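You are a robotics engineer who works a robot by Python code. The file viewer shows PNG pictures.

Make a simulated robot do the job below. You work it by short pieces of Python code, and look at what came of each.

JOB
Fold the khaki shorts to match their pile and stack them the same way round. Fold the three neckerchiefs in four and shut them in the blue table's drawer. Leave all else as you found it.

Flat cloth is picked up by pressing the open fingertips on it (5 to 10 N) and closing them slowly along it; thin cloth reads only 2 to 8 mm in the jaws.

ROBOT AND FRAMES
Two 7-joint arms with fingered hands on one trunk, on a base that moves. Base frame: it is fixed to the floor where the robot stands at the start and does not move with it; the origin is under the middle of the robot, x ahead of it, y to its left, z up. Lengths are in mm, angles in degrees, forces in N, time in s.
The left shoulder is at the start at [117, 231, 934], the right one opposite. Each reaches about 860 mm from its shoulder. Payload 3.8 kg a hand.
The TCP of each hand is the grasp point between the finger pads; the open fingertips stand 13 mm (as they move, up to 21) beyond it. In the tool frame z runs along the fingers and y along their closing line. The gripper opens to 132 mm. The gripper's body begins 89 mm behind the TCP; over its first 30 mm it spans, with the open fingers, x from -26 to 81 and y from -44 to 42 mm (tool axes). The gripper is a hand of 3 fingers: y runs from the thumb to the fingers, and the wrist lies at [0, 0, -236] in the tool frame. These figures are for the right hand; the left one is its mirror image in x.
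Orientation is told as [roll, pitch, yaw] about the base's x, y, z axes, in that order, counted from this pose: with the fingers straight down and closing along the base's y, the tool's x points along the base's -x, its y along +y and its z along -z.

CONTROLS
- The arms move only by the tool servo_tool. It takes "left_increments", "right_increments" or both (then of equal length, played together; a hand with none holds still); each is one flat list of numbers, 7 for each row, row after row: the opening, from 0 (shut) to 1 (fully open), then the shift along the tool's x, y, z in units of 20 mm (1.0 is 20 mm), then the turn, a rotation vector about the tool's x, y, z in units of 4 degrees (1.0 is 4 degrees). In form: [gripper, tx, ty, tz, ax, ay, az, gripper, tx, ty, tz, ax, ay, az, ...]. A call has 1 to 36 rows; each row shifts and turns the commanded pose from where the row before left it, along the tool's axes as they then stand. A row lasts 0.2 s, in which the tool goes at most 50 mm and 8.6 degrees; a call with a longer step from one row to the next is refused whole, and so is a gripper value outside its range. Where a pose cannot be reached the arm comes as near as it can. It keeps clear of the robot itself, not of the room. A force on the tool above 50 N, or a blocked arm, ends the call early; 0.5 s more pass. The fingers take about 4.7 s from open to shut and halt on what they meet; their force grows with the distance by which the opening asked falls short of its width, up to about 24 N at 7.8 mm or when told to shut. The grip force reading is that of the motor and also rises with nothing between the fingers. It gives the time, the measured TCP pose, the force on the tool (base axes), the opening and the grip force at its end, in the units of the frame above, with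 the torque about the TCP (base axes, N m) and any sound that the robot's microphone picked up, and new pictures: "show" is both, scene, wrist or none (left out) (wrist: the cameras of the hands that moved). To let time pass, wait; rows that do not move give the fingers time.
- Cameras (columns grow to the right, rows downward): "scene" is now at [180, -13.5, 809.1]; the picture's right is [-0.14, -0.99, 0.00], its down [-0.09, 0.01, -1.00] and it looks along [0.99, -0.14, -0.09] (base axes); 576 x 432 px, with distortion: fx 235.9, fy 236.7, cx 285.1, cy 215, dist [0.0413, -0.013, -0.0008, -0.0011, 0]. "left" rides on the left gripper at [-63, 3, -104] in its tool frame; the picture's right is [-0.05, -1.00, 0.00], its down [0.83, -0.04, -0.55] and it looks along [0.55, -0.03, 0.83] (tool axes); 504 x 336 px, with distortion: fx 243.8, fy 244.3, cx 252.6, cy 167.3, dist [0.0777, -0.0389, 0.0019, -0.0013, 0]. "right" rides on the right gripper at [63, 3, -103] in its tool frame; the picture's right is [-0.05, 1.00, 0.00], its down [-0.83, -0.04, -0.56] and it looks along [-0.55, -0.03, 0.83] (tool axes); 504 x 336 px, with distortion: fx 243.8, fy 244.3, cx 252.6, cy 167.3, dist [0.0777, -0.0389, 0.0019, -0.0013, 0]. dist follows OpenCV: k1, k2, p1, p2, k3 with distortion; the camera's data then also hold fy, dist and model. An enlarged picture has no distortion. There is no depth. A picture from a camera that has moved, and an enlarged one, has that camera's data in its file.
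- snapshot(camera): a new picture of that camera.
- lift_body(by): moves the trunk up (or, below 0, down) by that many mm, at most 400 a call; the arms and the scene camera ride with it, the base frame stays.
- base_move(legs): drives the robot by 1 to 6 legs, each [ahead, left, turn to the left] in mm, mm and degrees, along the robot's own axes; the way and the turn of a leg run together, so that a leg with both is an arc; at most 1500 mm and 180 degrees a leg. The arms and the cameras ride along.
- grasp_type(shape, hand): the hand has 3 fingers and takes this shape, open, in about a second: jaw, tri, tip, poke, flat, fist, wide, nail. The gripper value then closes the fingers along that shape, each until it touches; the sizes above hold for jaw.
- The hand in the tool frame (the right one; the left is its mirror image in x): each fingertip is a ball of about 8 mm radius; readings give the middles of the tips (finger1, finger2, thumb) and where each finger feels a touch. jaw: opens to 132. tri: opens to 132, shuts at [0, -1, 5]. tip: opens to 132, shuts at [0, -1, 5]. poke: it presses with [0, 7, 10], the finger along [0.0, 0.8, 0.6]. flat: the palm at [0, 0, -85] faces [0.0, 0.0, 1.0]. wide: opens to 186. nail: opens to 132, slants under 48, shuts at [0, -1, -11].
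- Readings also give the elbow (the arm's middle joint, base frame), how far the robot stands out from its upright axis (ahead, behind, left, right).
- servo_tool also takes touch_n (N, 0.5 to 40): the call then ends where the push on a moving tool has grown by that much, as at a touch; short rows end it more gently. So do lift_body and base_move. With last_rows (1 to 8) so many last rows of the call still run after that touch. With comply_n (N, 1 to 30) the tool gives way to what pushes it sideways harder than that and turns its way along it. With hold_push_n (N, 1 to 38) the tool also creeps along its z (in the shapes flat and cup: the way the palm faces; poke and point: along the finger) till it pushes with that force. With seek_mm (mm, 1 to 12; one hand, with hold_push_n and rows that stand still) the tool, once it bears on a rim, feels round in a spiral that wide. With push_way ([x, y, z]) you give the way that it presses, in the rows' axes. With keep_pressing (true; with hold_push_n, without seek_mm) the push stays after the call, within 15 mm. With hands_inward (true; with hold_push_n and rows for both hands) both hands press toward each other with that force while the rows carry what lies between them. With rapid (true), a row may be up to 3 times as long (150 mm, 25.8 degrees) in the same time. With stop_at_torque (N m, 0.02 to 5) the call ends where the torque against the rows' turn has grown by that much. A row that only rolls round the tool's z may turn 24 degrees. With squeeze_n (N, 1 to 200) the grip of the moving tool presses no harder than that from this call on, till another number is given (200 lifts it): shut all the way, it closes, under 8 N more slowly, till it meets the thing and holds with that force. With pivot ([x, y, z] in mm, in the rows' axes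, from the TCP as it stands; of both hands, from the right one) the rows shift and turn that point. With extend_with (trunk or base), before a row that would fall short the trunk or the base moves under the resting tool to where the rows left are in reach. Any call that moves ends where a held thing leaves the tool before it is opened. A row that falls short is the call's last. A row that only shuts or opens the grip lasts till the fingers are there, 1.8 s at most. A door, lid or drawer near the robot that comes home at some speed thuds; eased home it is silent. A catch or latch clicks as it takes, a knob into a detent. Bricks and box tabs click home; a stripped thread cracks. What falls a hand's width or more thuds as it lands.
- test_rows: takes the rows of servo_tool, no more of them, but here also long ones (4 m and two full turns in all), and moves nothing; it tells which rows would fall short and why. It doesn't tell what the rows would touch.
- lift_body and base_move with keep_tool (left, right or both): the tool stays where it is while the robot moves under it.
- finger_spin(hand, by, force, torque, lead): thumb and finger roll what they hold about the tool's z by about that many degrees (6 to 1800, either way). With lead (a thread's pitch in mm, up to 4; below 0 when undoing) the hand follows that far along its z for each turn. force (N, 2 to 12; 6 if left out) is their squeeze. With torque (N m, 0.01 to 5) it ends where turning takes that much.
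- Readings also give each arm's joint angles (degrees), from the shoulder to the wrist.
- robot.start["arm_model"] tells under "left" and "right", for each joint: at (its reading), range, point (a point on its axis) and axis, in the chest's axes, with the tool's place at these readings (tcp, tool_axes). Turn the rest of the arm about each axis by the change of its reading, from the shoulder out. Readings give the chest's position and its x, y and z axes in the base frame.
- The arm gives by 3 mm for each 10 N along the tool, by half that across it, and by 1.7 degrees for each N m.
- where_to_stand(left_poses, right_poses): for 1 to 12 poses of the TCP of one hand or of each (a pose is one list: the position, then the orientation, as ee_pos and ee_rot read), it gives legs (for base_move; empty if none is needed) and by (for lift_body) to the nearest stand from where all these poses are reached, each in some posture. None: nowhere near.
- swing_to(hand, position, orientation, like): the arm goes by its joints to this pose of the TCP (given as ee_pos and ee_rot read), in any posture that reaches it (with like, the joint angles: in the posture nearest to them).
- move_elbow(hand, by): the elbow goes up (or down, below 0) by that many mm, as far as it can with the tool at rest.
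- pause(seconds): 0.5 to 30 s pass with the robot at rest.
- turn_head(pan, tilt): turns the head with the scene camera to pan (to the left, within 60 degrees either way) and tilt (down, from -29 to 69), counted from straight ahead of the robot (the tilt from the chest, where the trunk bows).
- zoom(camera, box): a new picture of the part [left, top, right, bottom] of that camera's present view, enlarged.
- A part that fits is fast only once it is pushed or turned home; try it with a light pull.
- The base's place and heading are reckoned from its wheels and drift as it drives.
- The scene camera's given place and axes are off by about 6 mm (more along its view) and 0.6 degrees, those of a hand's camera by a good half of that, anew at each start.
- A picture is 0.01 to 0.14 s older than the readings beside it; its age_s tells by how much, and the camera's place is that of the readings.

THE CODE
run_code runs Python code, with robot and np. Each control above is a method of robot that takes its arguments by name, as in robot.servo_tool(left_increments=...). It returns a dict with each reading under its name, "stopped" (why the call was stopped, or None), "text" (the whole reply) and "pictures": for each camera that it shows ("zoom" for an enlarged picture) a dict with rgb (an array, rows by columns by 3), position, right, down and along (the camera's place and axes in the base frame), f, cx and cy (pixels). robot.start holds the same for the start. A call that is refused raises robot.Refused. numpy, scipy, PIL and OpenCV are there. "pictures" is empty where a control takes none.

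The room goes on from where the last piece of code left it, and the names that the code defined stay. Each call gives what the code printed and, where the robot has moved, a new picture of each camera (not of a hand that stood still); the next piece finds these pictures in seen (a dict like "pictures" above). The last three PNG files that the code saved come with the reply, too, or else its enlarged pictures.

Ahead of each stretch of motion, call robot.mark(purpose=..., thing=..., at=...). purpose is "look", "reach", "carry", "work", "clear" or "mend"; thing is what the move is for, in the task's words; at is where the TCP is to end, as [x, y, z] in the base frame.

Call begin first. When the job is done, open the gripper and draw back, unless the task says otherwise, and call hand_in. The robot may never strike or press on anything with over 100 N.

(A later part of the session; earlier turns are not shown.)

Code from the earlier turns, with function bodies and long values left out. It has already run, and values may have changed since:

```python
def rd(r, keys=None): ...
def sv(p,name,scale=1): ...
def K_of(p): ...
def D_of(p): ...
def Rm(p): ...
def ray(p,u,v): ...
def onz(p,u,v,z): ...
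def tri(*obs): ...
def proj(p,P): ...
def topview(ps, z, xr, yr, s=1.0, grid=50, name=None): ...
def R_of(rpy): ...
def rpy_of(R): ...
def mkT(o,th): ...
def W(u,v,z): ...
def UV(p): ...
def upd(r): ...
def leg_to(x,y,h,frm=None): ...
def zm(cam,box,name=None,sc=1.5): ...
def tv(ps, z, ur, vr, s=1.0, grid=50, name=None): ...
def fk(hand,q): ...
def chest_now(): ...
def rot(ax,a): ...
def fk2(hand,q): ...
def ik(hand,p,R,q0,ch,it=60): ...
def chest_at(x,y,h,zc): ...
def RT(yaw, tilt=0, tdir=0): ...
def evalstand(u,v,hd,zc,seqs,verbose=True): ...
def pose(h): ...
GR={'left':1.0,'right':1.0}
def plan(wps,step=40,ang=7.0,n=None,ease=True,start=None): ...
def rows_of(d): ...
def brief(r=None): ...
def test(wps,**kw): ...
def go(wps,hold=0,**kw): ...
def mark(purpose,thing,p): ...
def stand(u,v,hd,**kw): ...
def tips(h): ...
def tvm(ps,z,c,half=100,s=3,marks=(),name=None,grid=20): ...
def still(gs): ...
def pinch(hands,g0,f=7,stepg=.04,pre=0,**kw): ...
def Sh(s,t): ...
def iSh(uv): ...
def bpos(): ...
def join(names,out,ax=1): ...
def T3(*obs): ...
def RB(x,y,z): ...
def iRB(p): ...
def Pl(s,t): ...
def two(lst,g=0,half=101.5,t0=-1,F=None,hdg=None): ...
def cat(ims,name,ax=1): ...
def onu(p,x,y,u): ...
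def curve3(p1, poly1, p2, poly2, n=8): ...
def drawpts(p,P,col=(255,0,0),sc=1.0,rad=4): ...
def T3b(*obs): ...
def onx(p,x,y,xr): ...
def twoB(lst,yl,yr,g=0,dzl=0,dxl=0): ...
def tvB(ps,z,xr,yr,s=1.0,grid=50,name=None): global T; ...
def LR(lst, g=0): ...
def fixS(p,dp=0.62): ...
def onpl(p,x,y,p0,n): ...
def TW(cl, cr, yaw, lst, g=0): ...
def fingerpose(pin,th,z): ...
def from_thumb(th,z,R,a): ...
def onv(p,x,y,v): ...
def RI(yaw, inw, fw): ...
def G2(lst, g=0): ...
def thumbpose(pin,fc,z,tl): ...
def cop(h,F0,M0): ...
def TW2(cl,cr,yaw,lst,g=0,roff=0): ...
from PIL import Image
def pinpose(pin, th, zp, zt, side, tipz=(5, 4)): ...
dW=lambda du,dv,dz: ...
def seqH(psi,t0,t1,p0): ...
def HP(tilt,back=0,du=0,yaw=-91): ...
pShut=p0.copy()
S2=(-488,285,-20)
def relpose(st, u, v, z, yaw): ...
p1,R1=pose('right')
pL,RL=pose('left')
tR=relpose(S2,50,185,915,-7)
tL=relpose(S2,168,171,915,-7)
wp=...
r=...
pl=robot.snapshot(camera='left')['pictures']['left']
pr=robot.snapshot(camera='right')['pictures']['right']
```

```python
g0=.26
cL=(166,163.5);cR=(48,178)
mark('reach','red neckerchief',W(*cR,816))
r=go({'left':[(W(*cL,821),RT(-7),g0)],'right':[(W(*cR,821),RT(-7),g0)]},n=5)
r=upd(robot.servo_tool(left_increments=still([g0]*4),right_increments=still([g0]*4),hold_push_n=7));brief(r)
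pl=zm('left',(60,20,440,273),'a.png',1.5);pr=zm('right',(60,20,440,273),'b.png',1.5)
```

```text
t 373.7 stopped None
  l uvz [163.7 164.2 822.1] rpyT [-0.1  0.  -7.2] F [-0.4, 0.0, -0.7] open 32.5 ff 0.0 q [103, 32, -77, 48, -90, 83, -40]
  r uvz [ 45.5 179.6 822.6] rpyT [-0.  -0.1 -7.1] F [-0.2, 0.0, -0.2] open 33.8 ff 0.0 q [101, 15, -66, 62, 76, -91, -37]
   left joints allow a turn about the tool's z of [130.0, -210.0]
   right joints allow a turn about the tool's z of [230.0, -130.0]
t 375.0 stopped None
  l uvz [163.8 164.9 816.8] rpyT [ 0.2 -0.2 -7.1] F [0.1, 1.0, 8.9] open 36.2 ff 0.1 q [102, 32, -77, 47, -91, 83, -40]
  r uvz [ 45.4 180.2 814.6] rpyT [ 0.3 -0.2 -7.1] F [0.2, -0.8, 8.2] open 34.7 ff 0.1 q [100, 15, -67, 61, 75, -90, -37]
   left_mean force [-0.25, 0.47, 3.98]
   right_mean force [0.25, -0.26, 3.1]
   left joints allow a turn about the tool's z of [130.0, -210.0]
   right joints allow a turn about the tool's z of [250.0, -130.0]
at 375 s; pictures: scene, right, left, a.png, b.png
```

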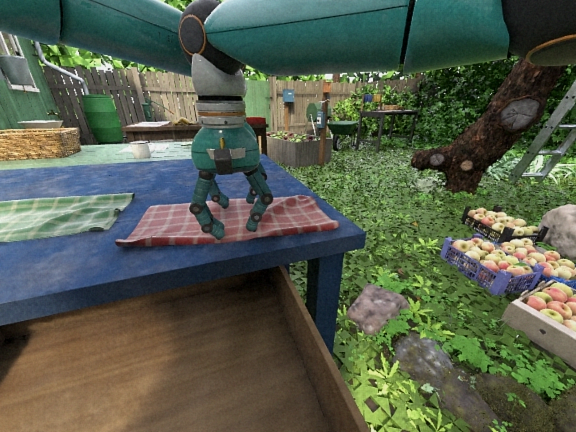

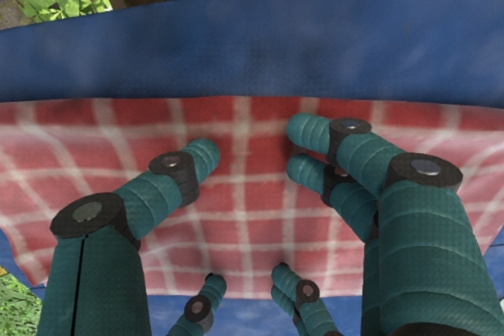

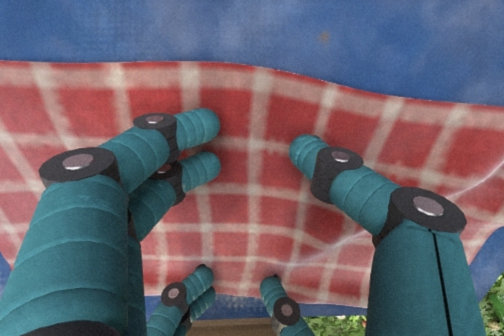

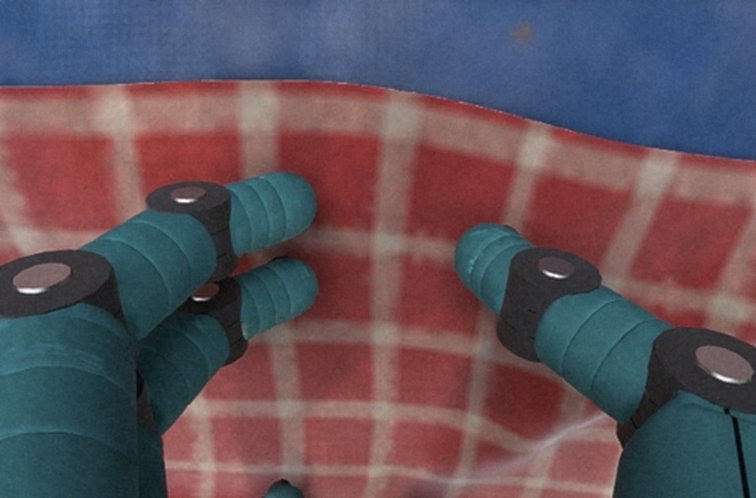

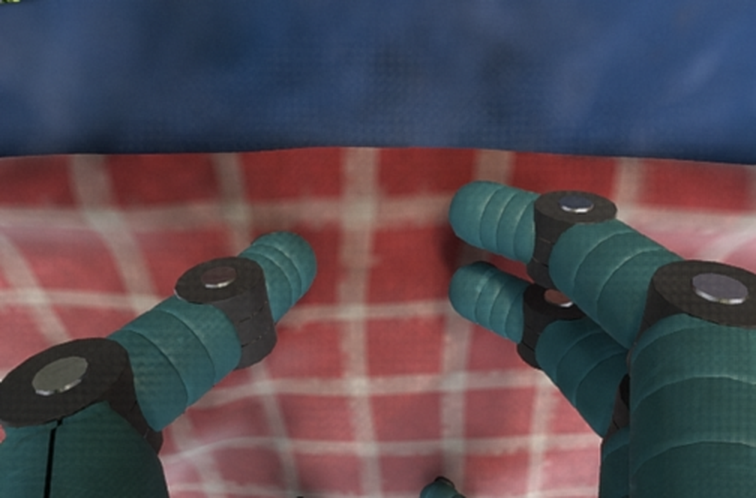

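```python
mark('work','red neckerchief',W(*cR,1020))
r=pinch(['left','right'],g0)
pl=zm('left',(60,20,440,273),'a.png',1.5);pr=zm('right',(60,20,440,273),'b.png',1.5)
pq=zm('scene',(100,160,360,290),'c.png',2)
```

```text
t 379.0 stopped None
  l uvz [163.1 164.5 814.8] rpyT [-0.1 -0.1 -7.2] F [-2.2, 1.3, 7.5] open 4.2 ff 23.4 q [102, 32, -77, 47, -91, 82, -40]
  r uvz [ 46.  180.3 811.8] rpyT [ 0.2 -0.2 -7.1] F [1.9, -0.2, 8.4] open 7.7 ff 24.4 q [100, 14, -67, 61, 75, -90, -38]
   left_mean force [-0.73, 1.15, 6.53]
   right_mean force [0.75, -0.37, 6.49]
   left joints allow a turn about the tool's z of [130.0, -210.0]
   right joints allow a turn about the tool's z of [250.0, -130.0]
at 379 s; pictures: scene, right, left, a.png, b.png, c.png
```

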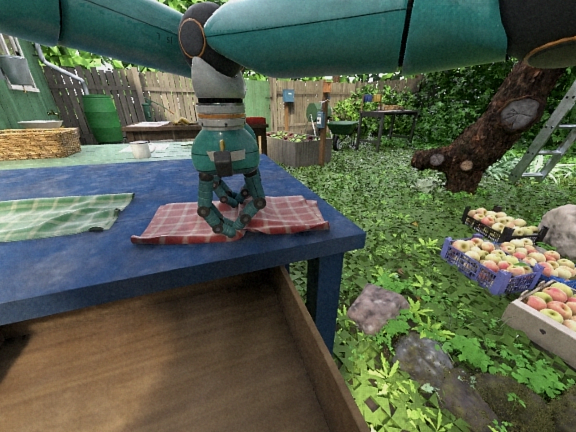

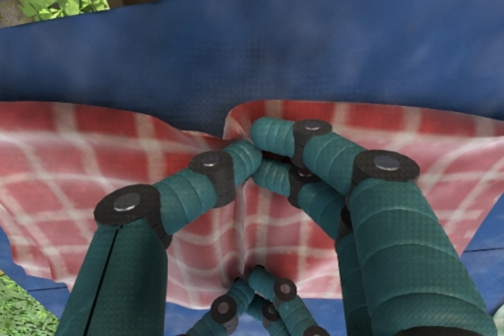

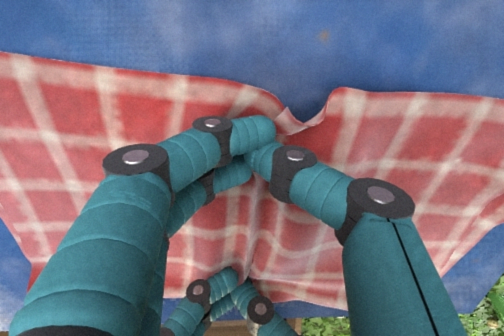

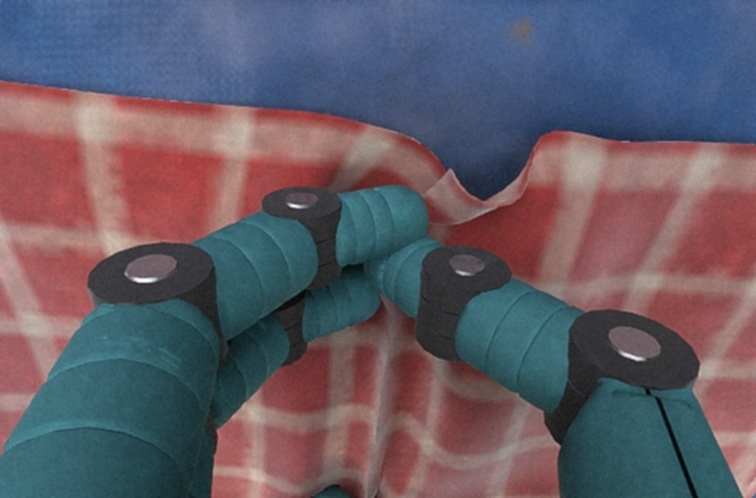

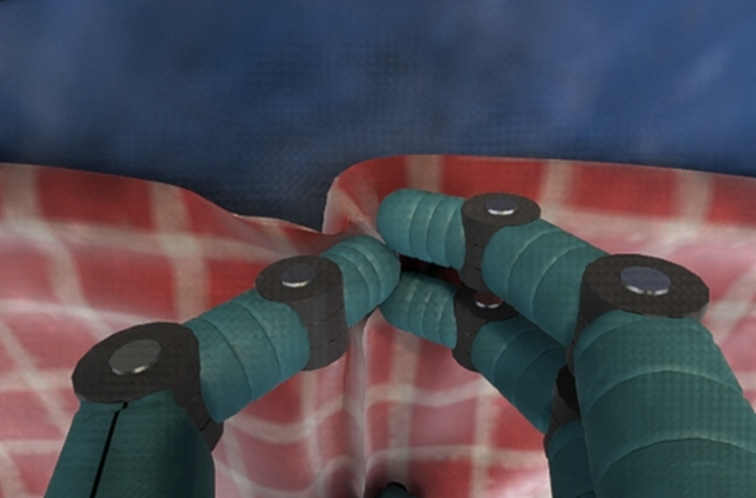

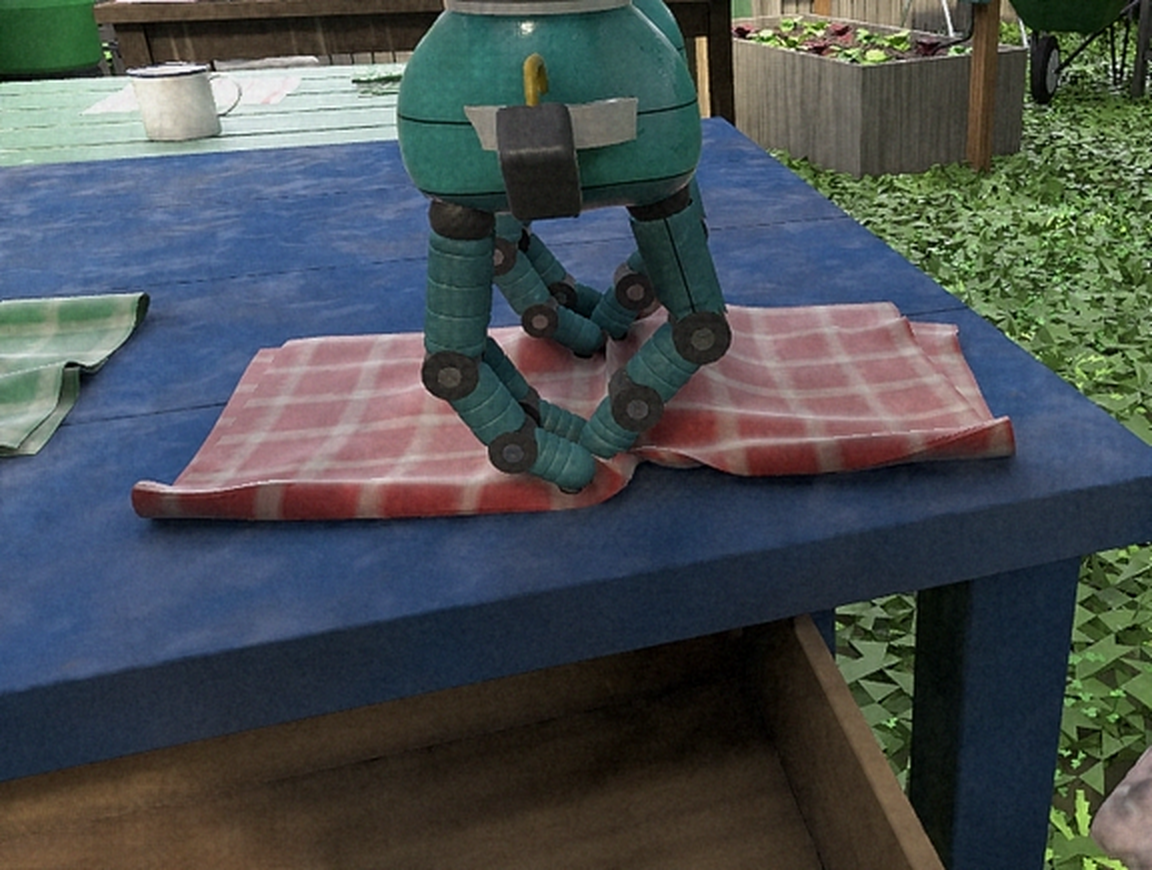

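```python
pL,RL=pose('left');pR,RR=pose('right')
r=go({'left':[(pL+[0,0,47],RL,0)],'right':[(pR+[0,0,50],RR,0)]},n=5)
pl=zm('left',(60,0,440,253),'a.png',2);pr=zm('right',(60,20,440,273),'b.png',1.5)
pq=zm('scene',(100,130,360,290),'c.png',2)
```

```text
t 380.4 stopped None
  l uvz [163.8 164.8 857.5] rpyT [-0.1 -0.1 -7.2] F [-2.8, 1.8, -0.3] open 3.0 ff 23.9 q [105, 34, -76, 50, -90, 86, -39]
  r uvz [ 46.3 179.4 859.1] rpyT [ 0.1 -0.1 -7. ] F [1.8, -1.4, -0.5] open 6.7 ff 23.0 q [103, 16, -64, 63, 77, -94, -36]
   left joints allow a turn about the tool's z of [130.0, -210.0]
   right joints allow a turn about the tool's z of [210.0, -130.0]
at 380 s; pictures: scene, right, left, a.png, b.png, c.png
```

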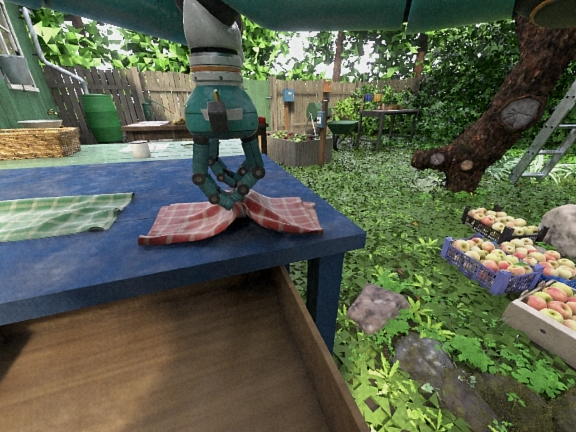

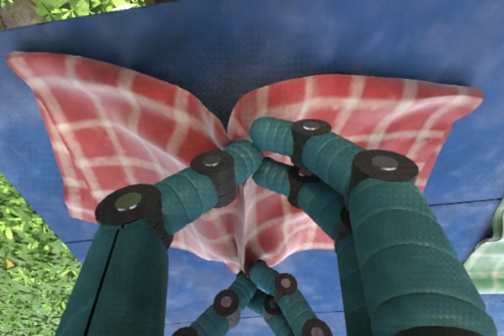

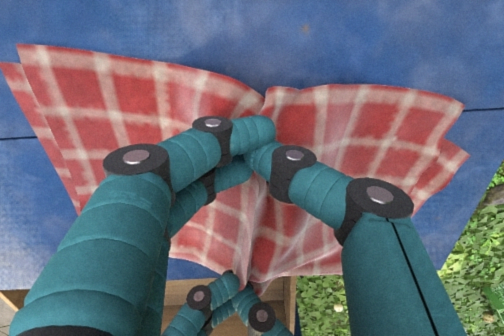

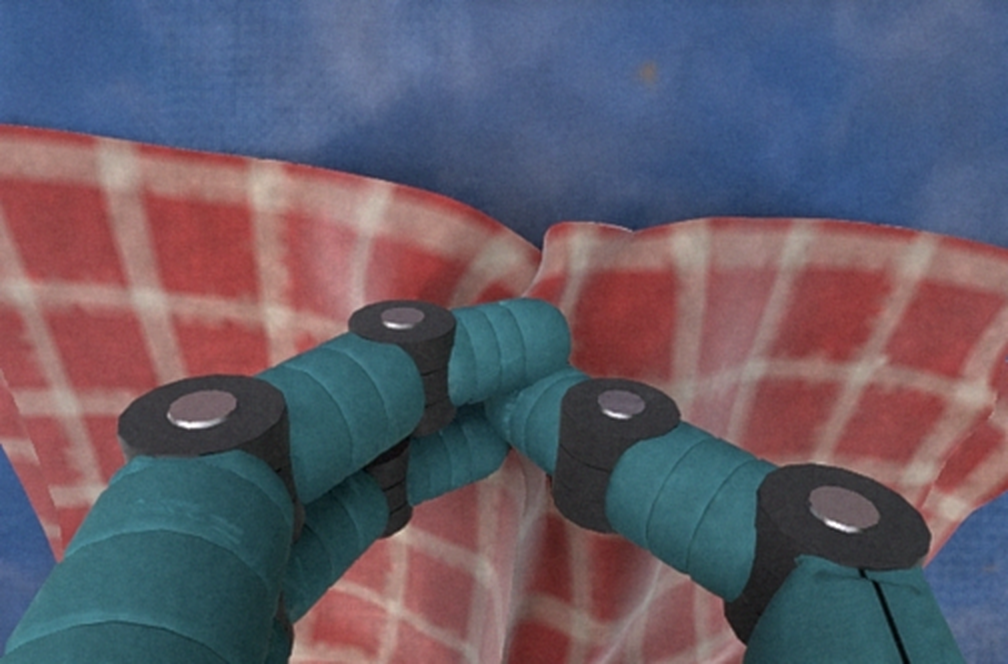

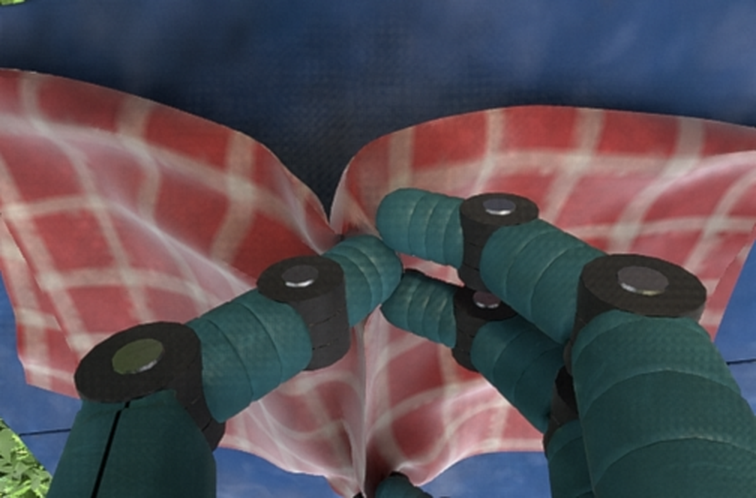

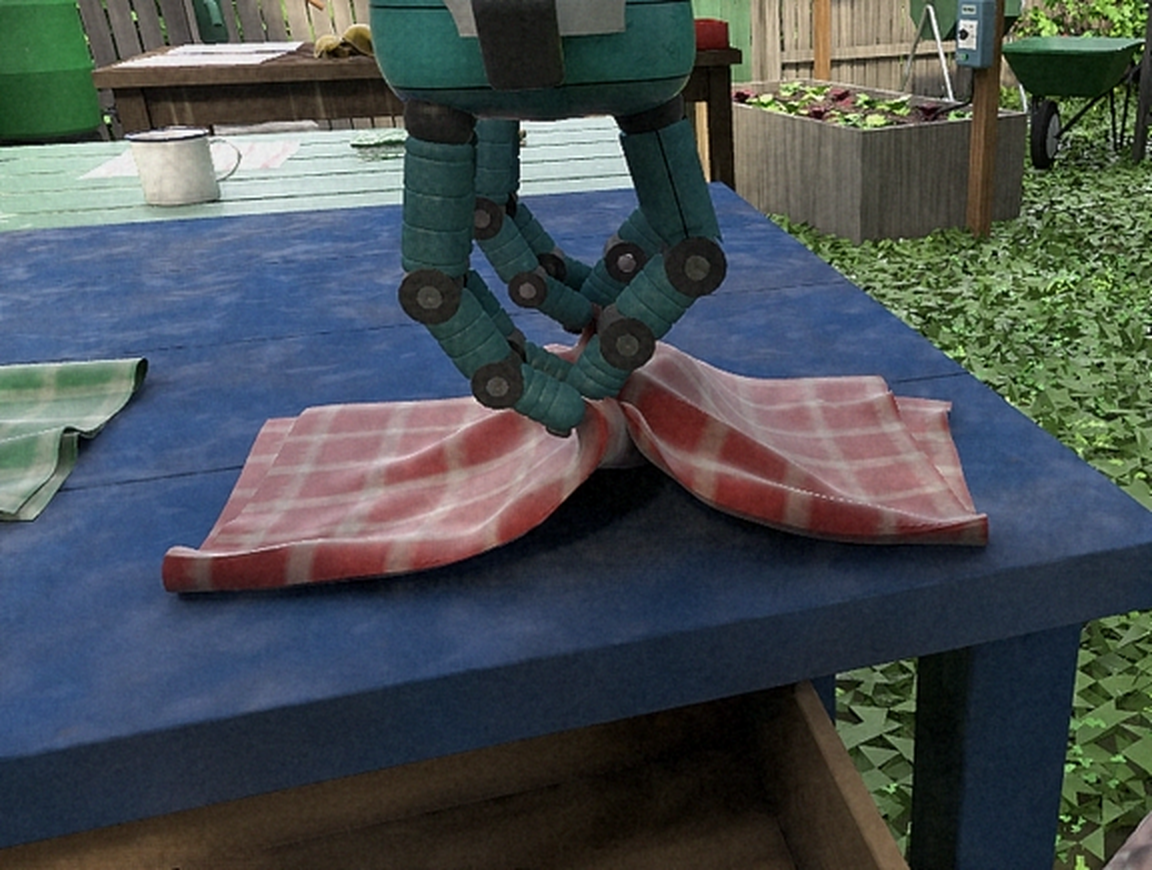

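```python
mark('mend','red neckerchief',W(156,165,816))
pL1,RL1=pose('left');pR1,RR1=pose('right')
r=go({'left':[(W(163,164.6,818),RL1,0)],'right':[(pR1+[0,0,-15],RR1,0)]},n=4)
r=upd(robot.servo_tool(left_increments=still([0,0,0.06,0.10,0.14,0.18,0.22,0.26,0.29]),hold_push_n=4));GR['left']=.29;brief(r)
pL1,RL1=pose('left')
r=go({'left':[(pL1+[0,0,10],RL1,.31),(W(155,165.5,828),RL1,.44)]},n=3,hold=2)
if r['stopped']: r=go({'left':[(W(155,165.5,828),RL1,.44)]},n=2,hold=2)
pl=zm('left',(0,0,504,336),'a.png',2)
pq=zm('scene',(100,130,360,290),'c.png',2)
tv(pl,806,(40,240),(10,330),s=3,name='b.png',grid=20)
```

```text
t 381.7 stopped None
  l uvz [162.1 164.  817.9] rpyT [-0.1  0.  -7.2] F [-4.1, 1.6, 1.0] open 2.6 ff 23.9 q [102, 32, -77, 48, -91, 83, -39]
  r uvz [ 46.6 178.8 843.5] rpyT [ 0.1 -0.1 -7.1] F [3.8, -2.1, -1.1] open 5.9 ff 24.1 q [102, 16, -65, 63, 76, -93, -37]
   left joints allow a turn about the tool's z of [130.0, -210.0]
   right joints allow a turn about the tool's z of [220.0, -130.0]
t 384.7 stopped None
  l uvz [163.4 164.6 817.2] rpyT [-0.1 -0.2 -7.1] F [0.1, 0.4, 0.3] open 41.0 ff 21.7 q [102, 32, -77, 48, -91, 82, -40]
  r uvz [ 45.1 179.5 843.1] rpyT [ 0.1  0.  -7. ] F [-0.2, -0.1, -0.1] open 3.4 ff 23.6 q [102, 16, -65, 63, 76, -93, -37]
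   left_mean force [-1.8, 0.89, 2.52]
   right_mean force [1.36, -0.96, -0.72]
   left joints allow a turn about the tool's z of [130.0, -210.0]
t 386.0 stopped None
  l uvz [154.6 165.4 826.6] rpyT [-0.1 -0.2 -7.2] F [-0.4, -0.2, -0.8] open 57.4 ff 0.1 q [102, 34, -77, 53, -91, 83, -36]
  r uvz [ 45.4 179.2 843.1] rpyT [ 0.1  0.  -7.1] F [-0.4, 0.0, 0.1] open 3.4 ff 24.3 q [102, 16, -65, 63, 76, -93, -37]
   left_mean force [-0.51, -0.31, -0.78]
   right_mean force [-0.26, -0.16, -0.1]
   left joints allow a turn about the tool's z of [130.0, -210.0]
at 386 s; pictures: scene, right, left, a.png, c.png, b.png
```

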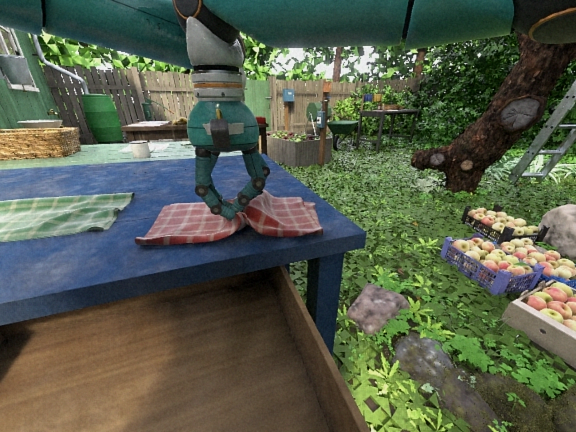

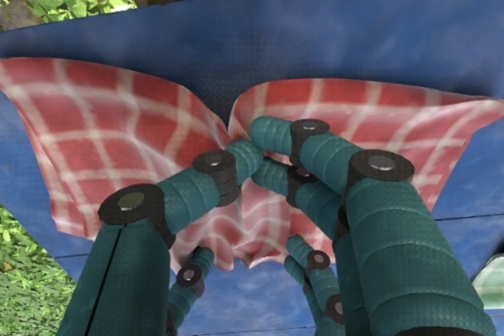

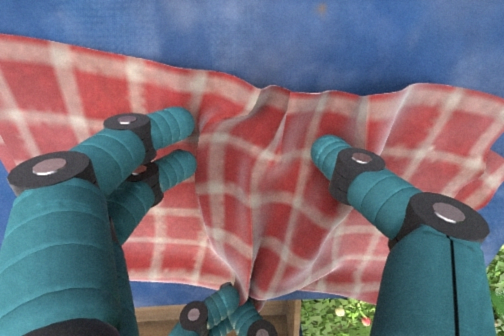

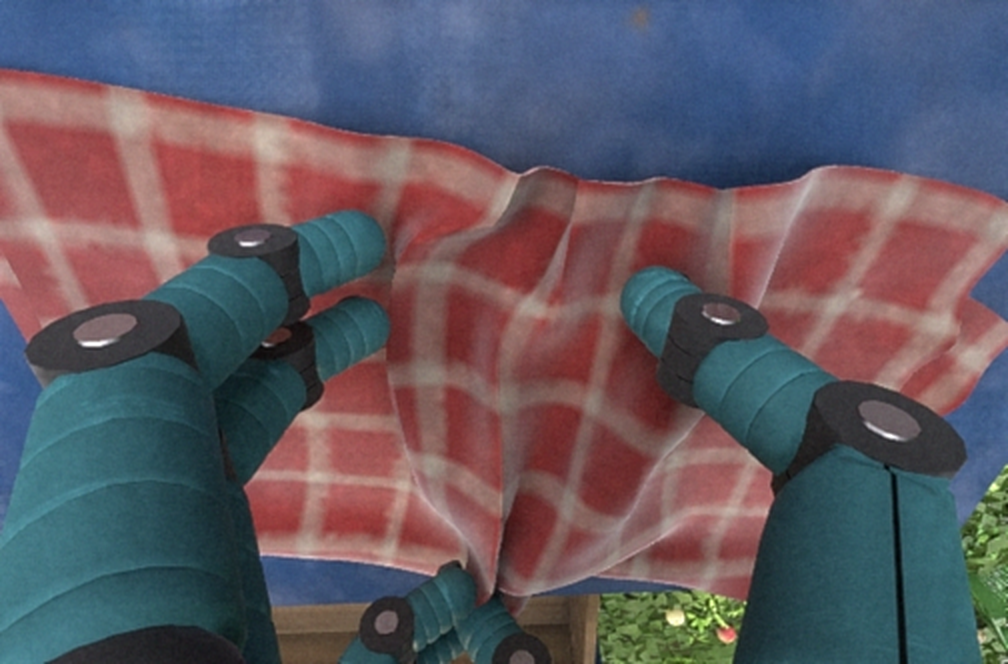

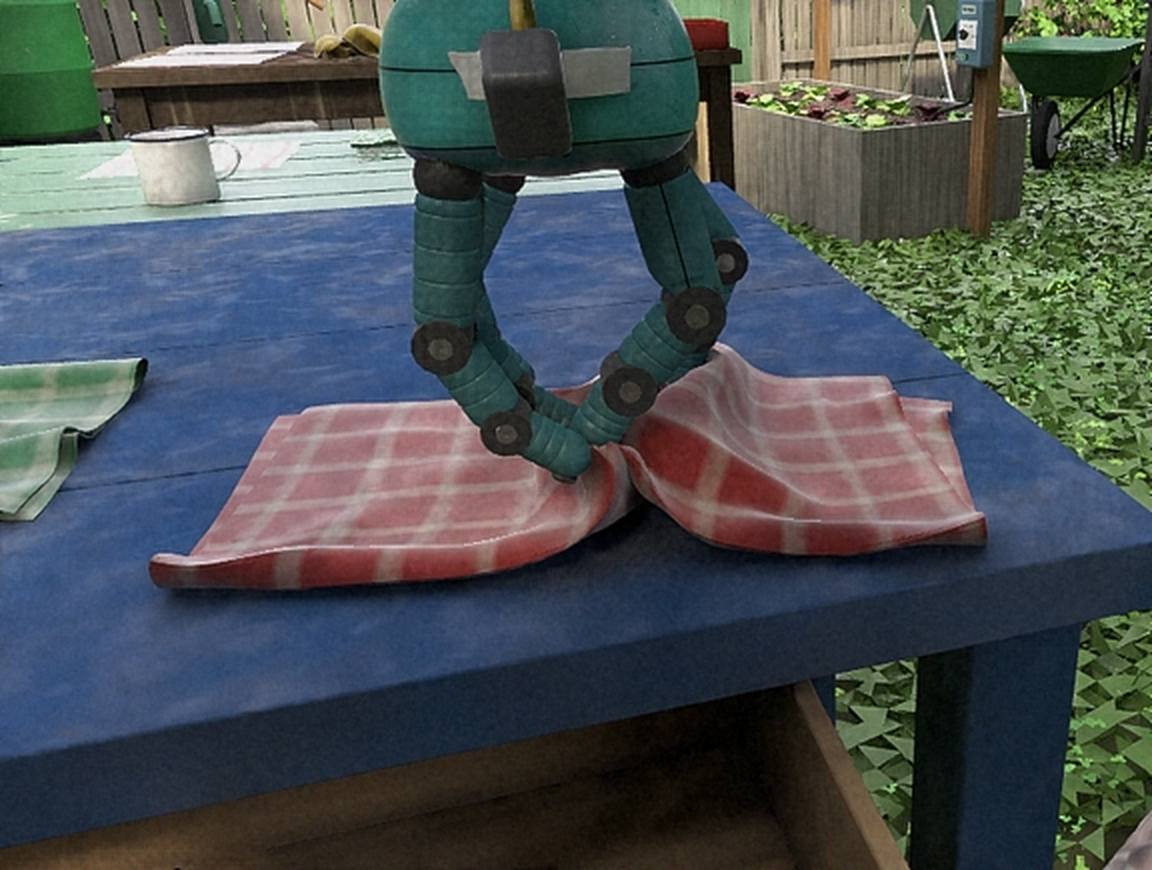

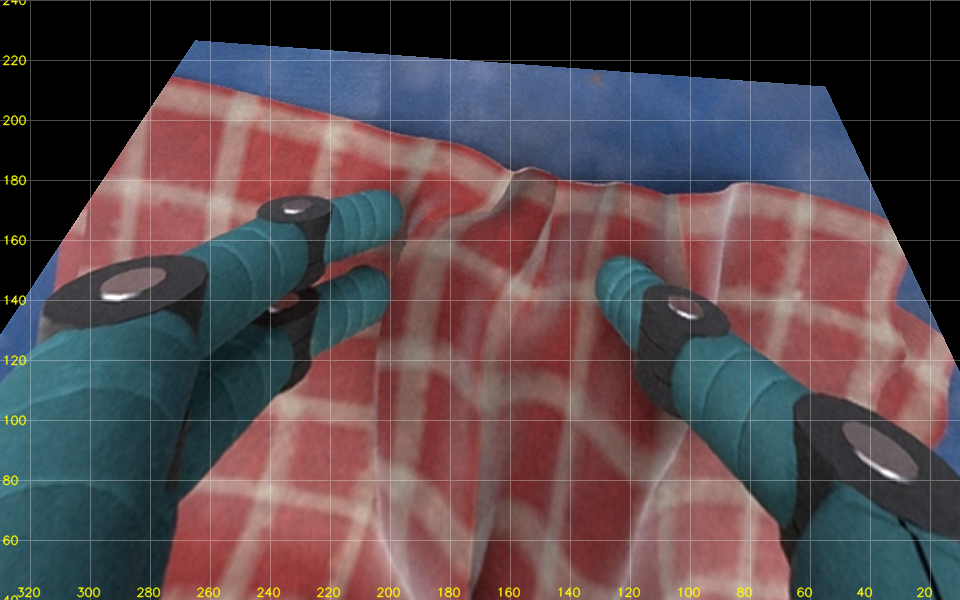

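```python
pL1,RL1=pose('left')
r=go({'left':[(W(152,159.5,820),RL1,.44)]},n=2)
r=upd(robot.servo_tool(left_increments=still([.44]*4),hold_push_n=8));brief(r)
r=pinch(['left'],.44,f=8)
pl=zm('left',(0,0,504,336),'a.png',2)
pq=zm('scene',(100,130,360,290),'c.png',2)
pr=zm('right',(60,20,440,273),'b.png',1.5)
```

```text
t 386.9 stopped None
  l uvz [152.1 159.4 820.4] rpyT [-0.1 -0.1 -7.2] F [-0.5, 0.4, -0.3] open 57.6 ff 0.2 q [102, 33, -77, 52, -91, 83, -36]
  r uvz [ 45.4 179.3 843.1] rpyT [ 0.1  0.  -7. ] F [-0.1, -0.4, 0.2] open 3.4 ff 23.9 q [102, 16, -65, 63, 76, -93, -37]
   left joints allow a turn about the tool's z of [130.0, -210.0]
t 388.1 stopped None
  l uvz [152.  159.3 817.1] rpyT [ 0.1 -0.3 -7.1] F [-0.8, 0.8, 9.3] open 58.2 ff 0.1 q [102, 32, -77, 51, -91, 82, -37]
  r uvz [ 44.7 179.5 842.9] rpyT [ 0.1  0.  -7. ] F [-0.2, -0.2, -0.1] open 3.4 ff 23.9 q [102, 16, -65, 63, 76, -93, -37]
   left_mean force [-0.58, 0.59, 5.55]
   right_mean force [-0.24, -0.18, -0.12]
   left joints allow a turn about the tool's z of [130.0, -210.0]
t 393.9 stopped None
  l uvz [152.8 159.2 814.8] rpyT [-0.1 -0.3 -7.1] F [-0.8, 1.7, 7.4] open 10.4 ff 23.7 q [102, 32, -77, 51, -91, 82, -37]
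  r uvz [ 44.8 179.5 843.4] rpyT [ 0.1 -0.1 -7. ] F [0.0, -0.2, 0.0] open 3.4 ff 24.3 q [102, 16, -65, 63, 76, -93, -37]
   left_mean force [-0.37, 0.65, 7.57]
   right_mean force [-0.27, -0.29, -0.09]
   left joints allow a turn about the tool's z of [130.0, -210.0]
at 394 s; pictures: scene, left, a.png, c.png, b.png
```

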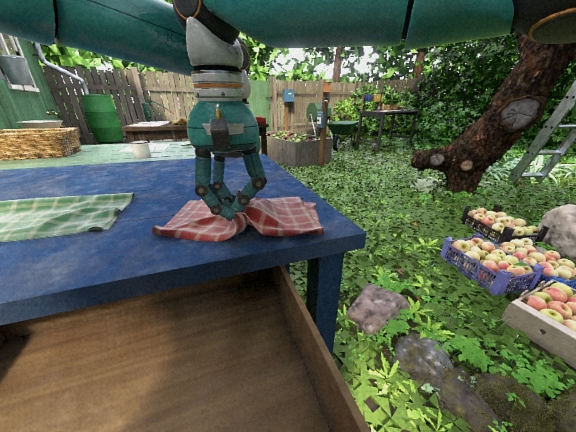

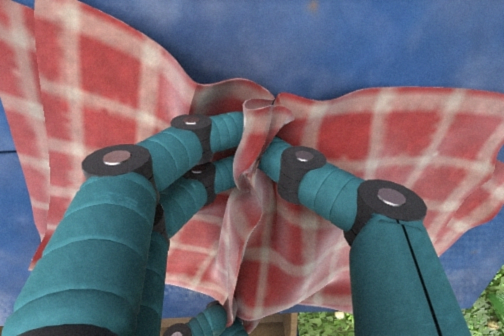

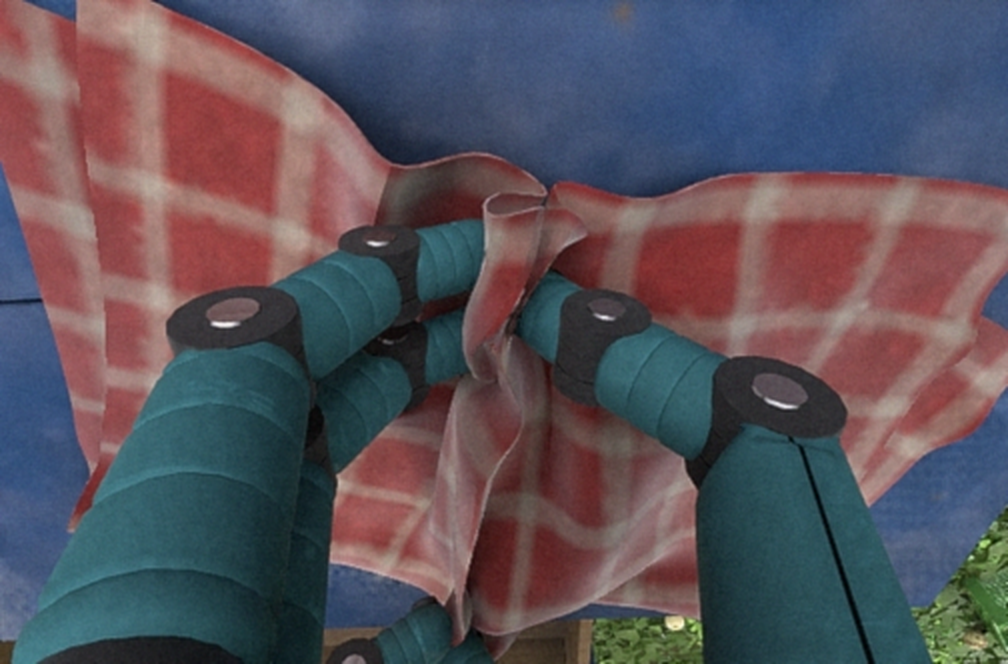

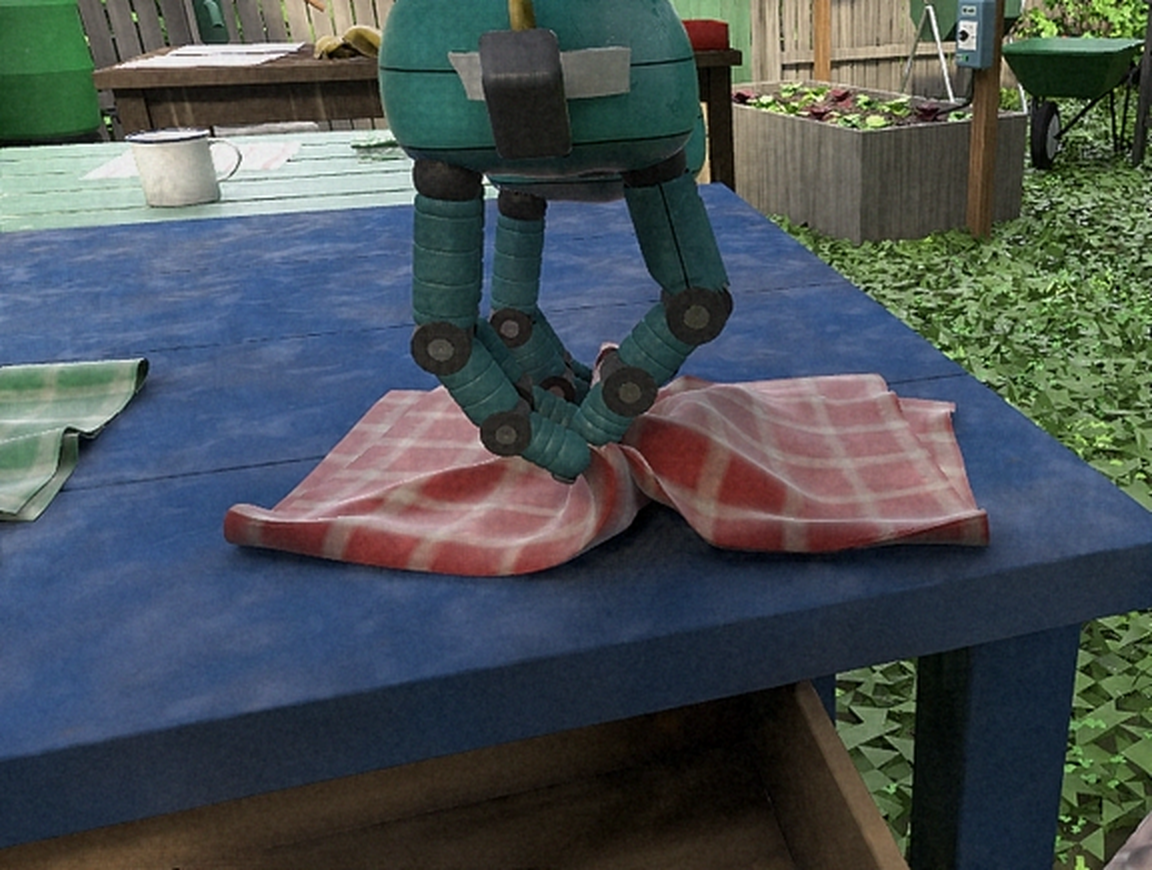

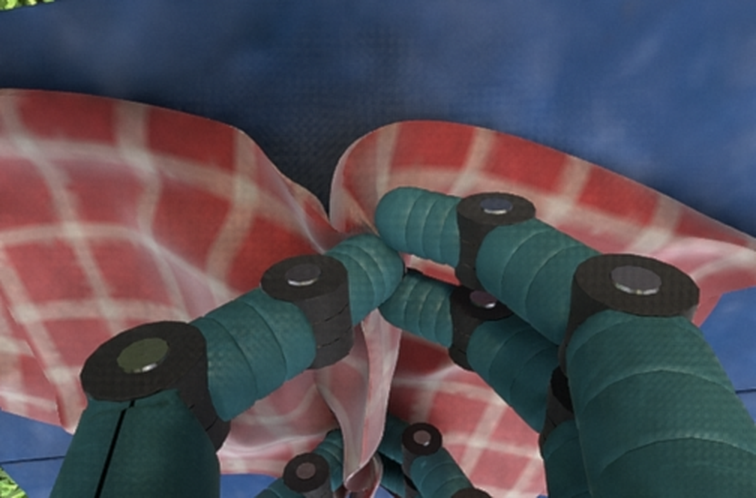

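```python
mark('work','red neckerchief',W(46,179,1010))
pL,RL=pose('left');pR,RR=pose('right')
r=go({'left':[(W(152,160.5,885),RL,0)],'right':[(W(45,178.5,900),RR,0)]},n=6)
pl=zm('left',(0,0,504,336),'a.png',2)
pq=zm('scene',(100,110,360,290),'c.png',2)
pr=zm('right',(0,0,504,336),'b.png',1.5)
```

```text
t 395.7 stopped None
  l uvz [151.9 160.8 880.2] rpyT [-0.1 -0.2 -7.2] F [0.0, -0.1, -0.3] open 9.0 ff 24.4 q [107, 36, -75, 55, -89, 88, -35]
  r uvz [ 45.8 178.3 900. ] rpyT [ 0.2 -0.1 -7. ] F [-0.4, -0.2, -0.3] open 3.4 ff 25.0 q [106, 17, -61, 64, 79, -98, -36]
   left joints allow a turn about the tool's z of [130.0, -200.0]
   right joints allow a turn about the tool's z of [210.0, -130.0]
at 396 s; pictures: scene, right, left, a.png, c.png, b.png
```

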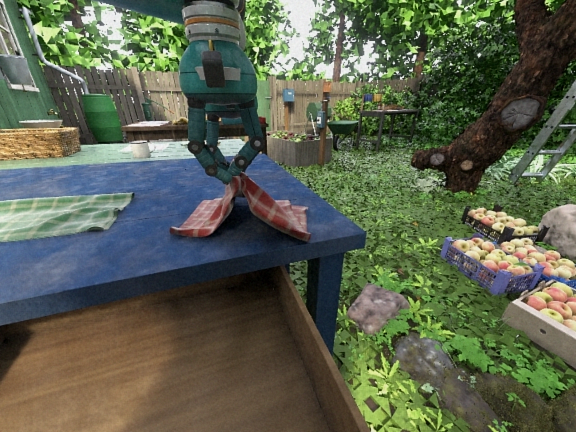

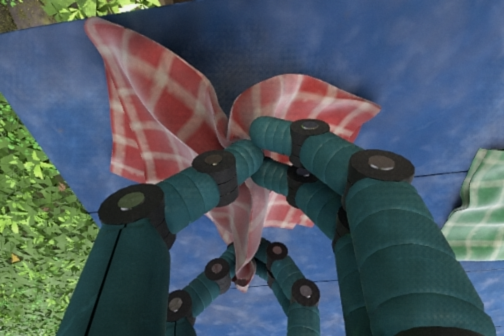

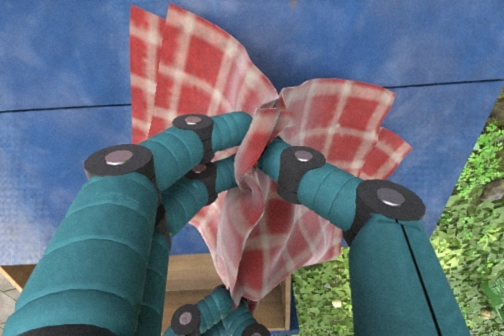

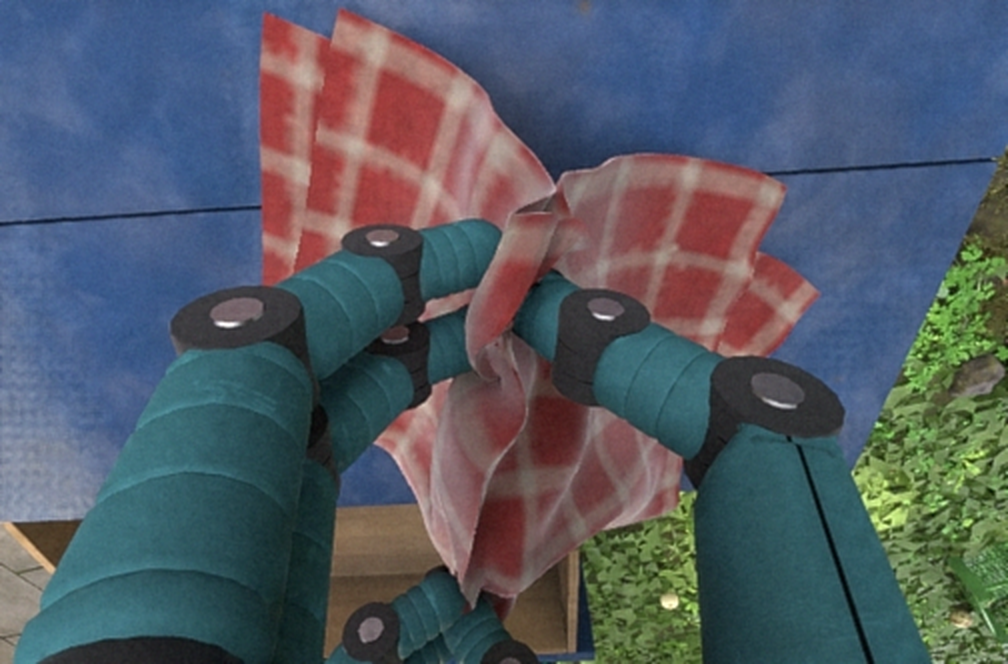

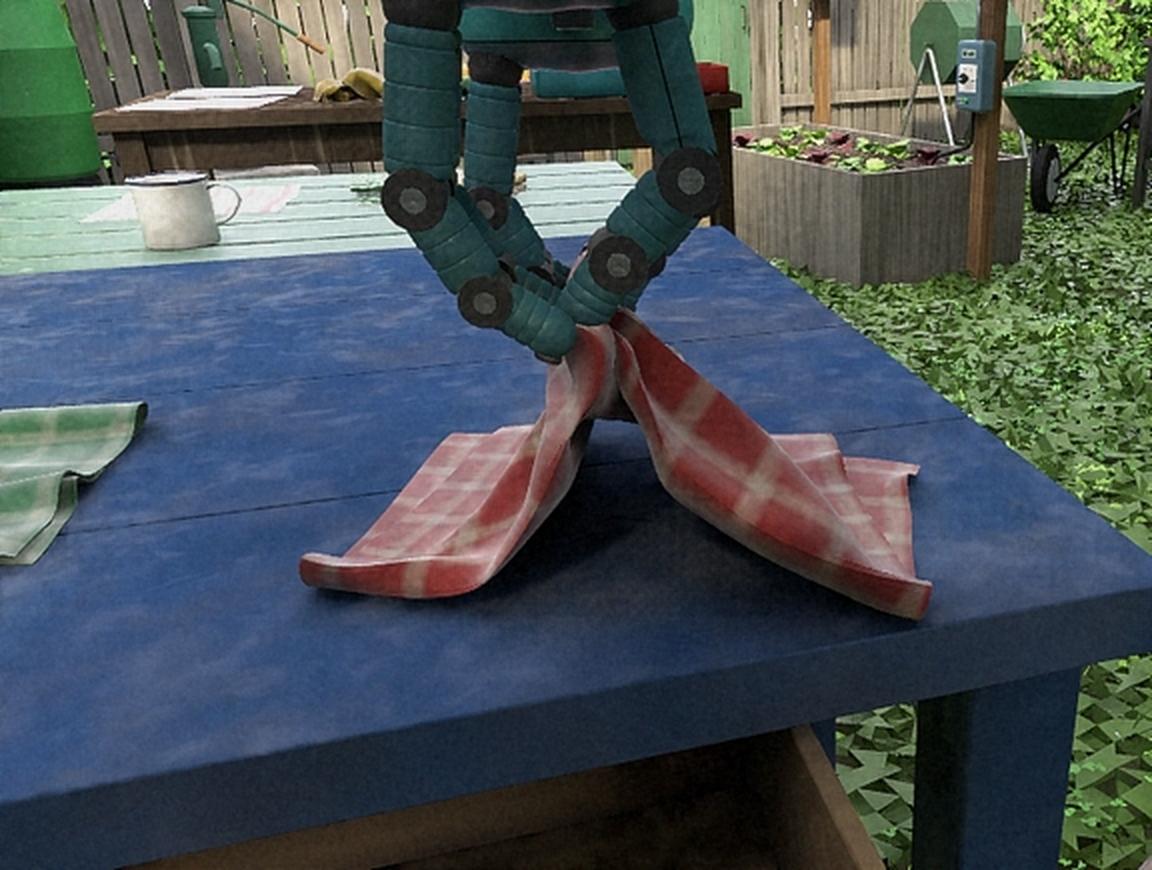

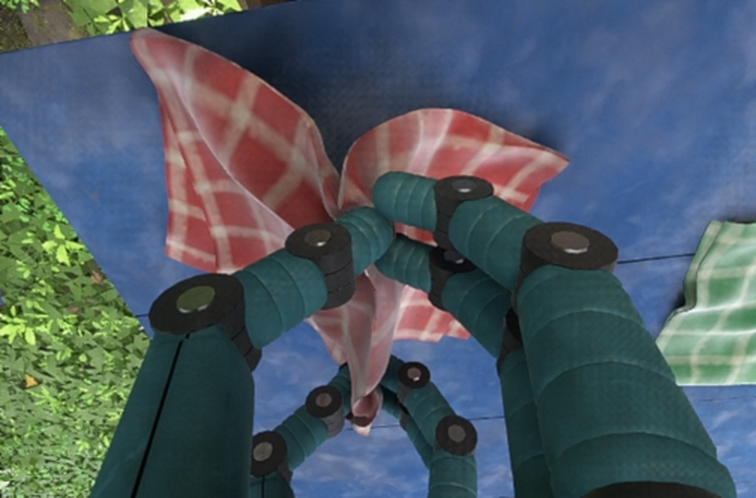

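```python
print(onu(fixS(pq,.3),605/2,420/2,165),onu(fixS(pq,.3),605/2,420/2,140),onu(fixS(pq,.3),590/2,330/2,40))
p2=zm('scene',(200,160,280,220),'a.png',2)
im=np.array(Image.open('a.png')).astype(float);Image.fromarray((255*(im/255)**0.6).astype(np.uint8)).save('a.png')
for nm,q in[('lowL',(263,12)),('topL',(340,9)),('topR',(787,185)),('lowR',(818,295))]: print(nm,UV(onz(pl,q[0]/2,q[1]/2,805)))
p3=zm('left',(200,50,340,143),'b.png',2)
```

```text
[165.  147.9 813.6] [140.  151.6 822.8] [ 40.  168.6 890.4]
lowL [218.6 228.6 805. ]
topL [217.6 205.  805. ]
topR [152.8  56.4 805. ]
lowR [105.   32.3 805. ]
at 396 s; pictures: a.png, b.png
```

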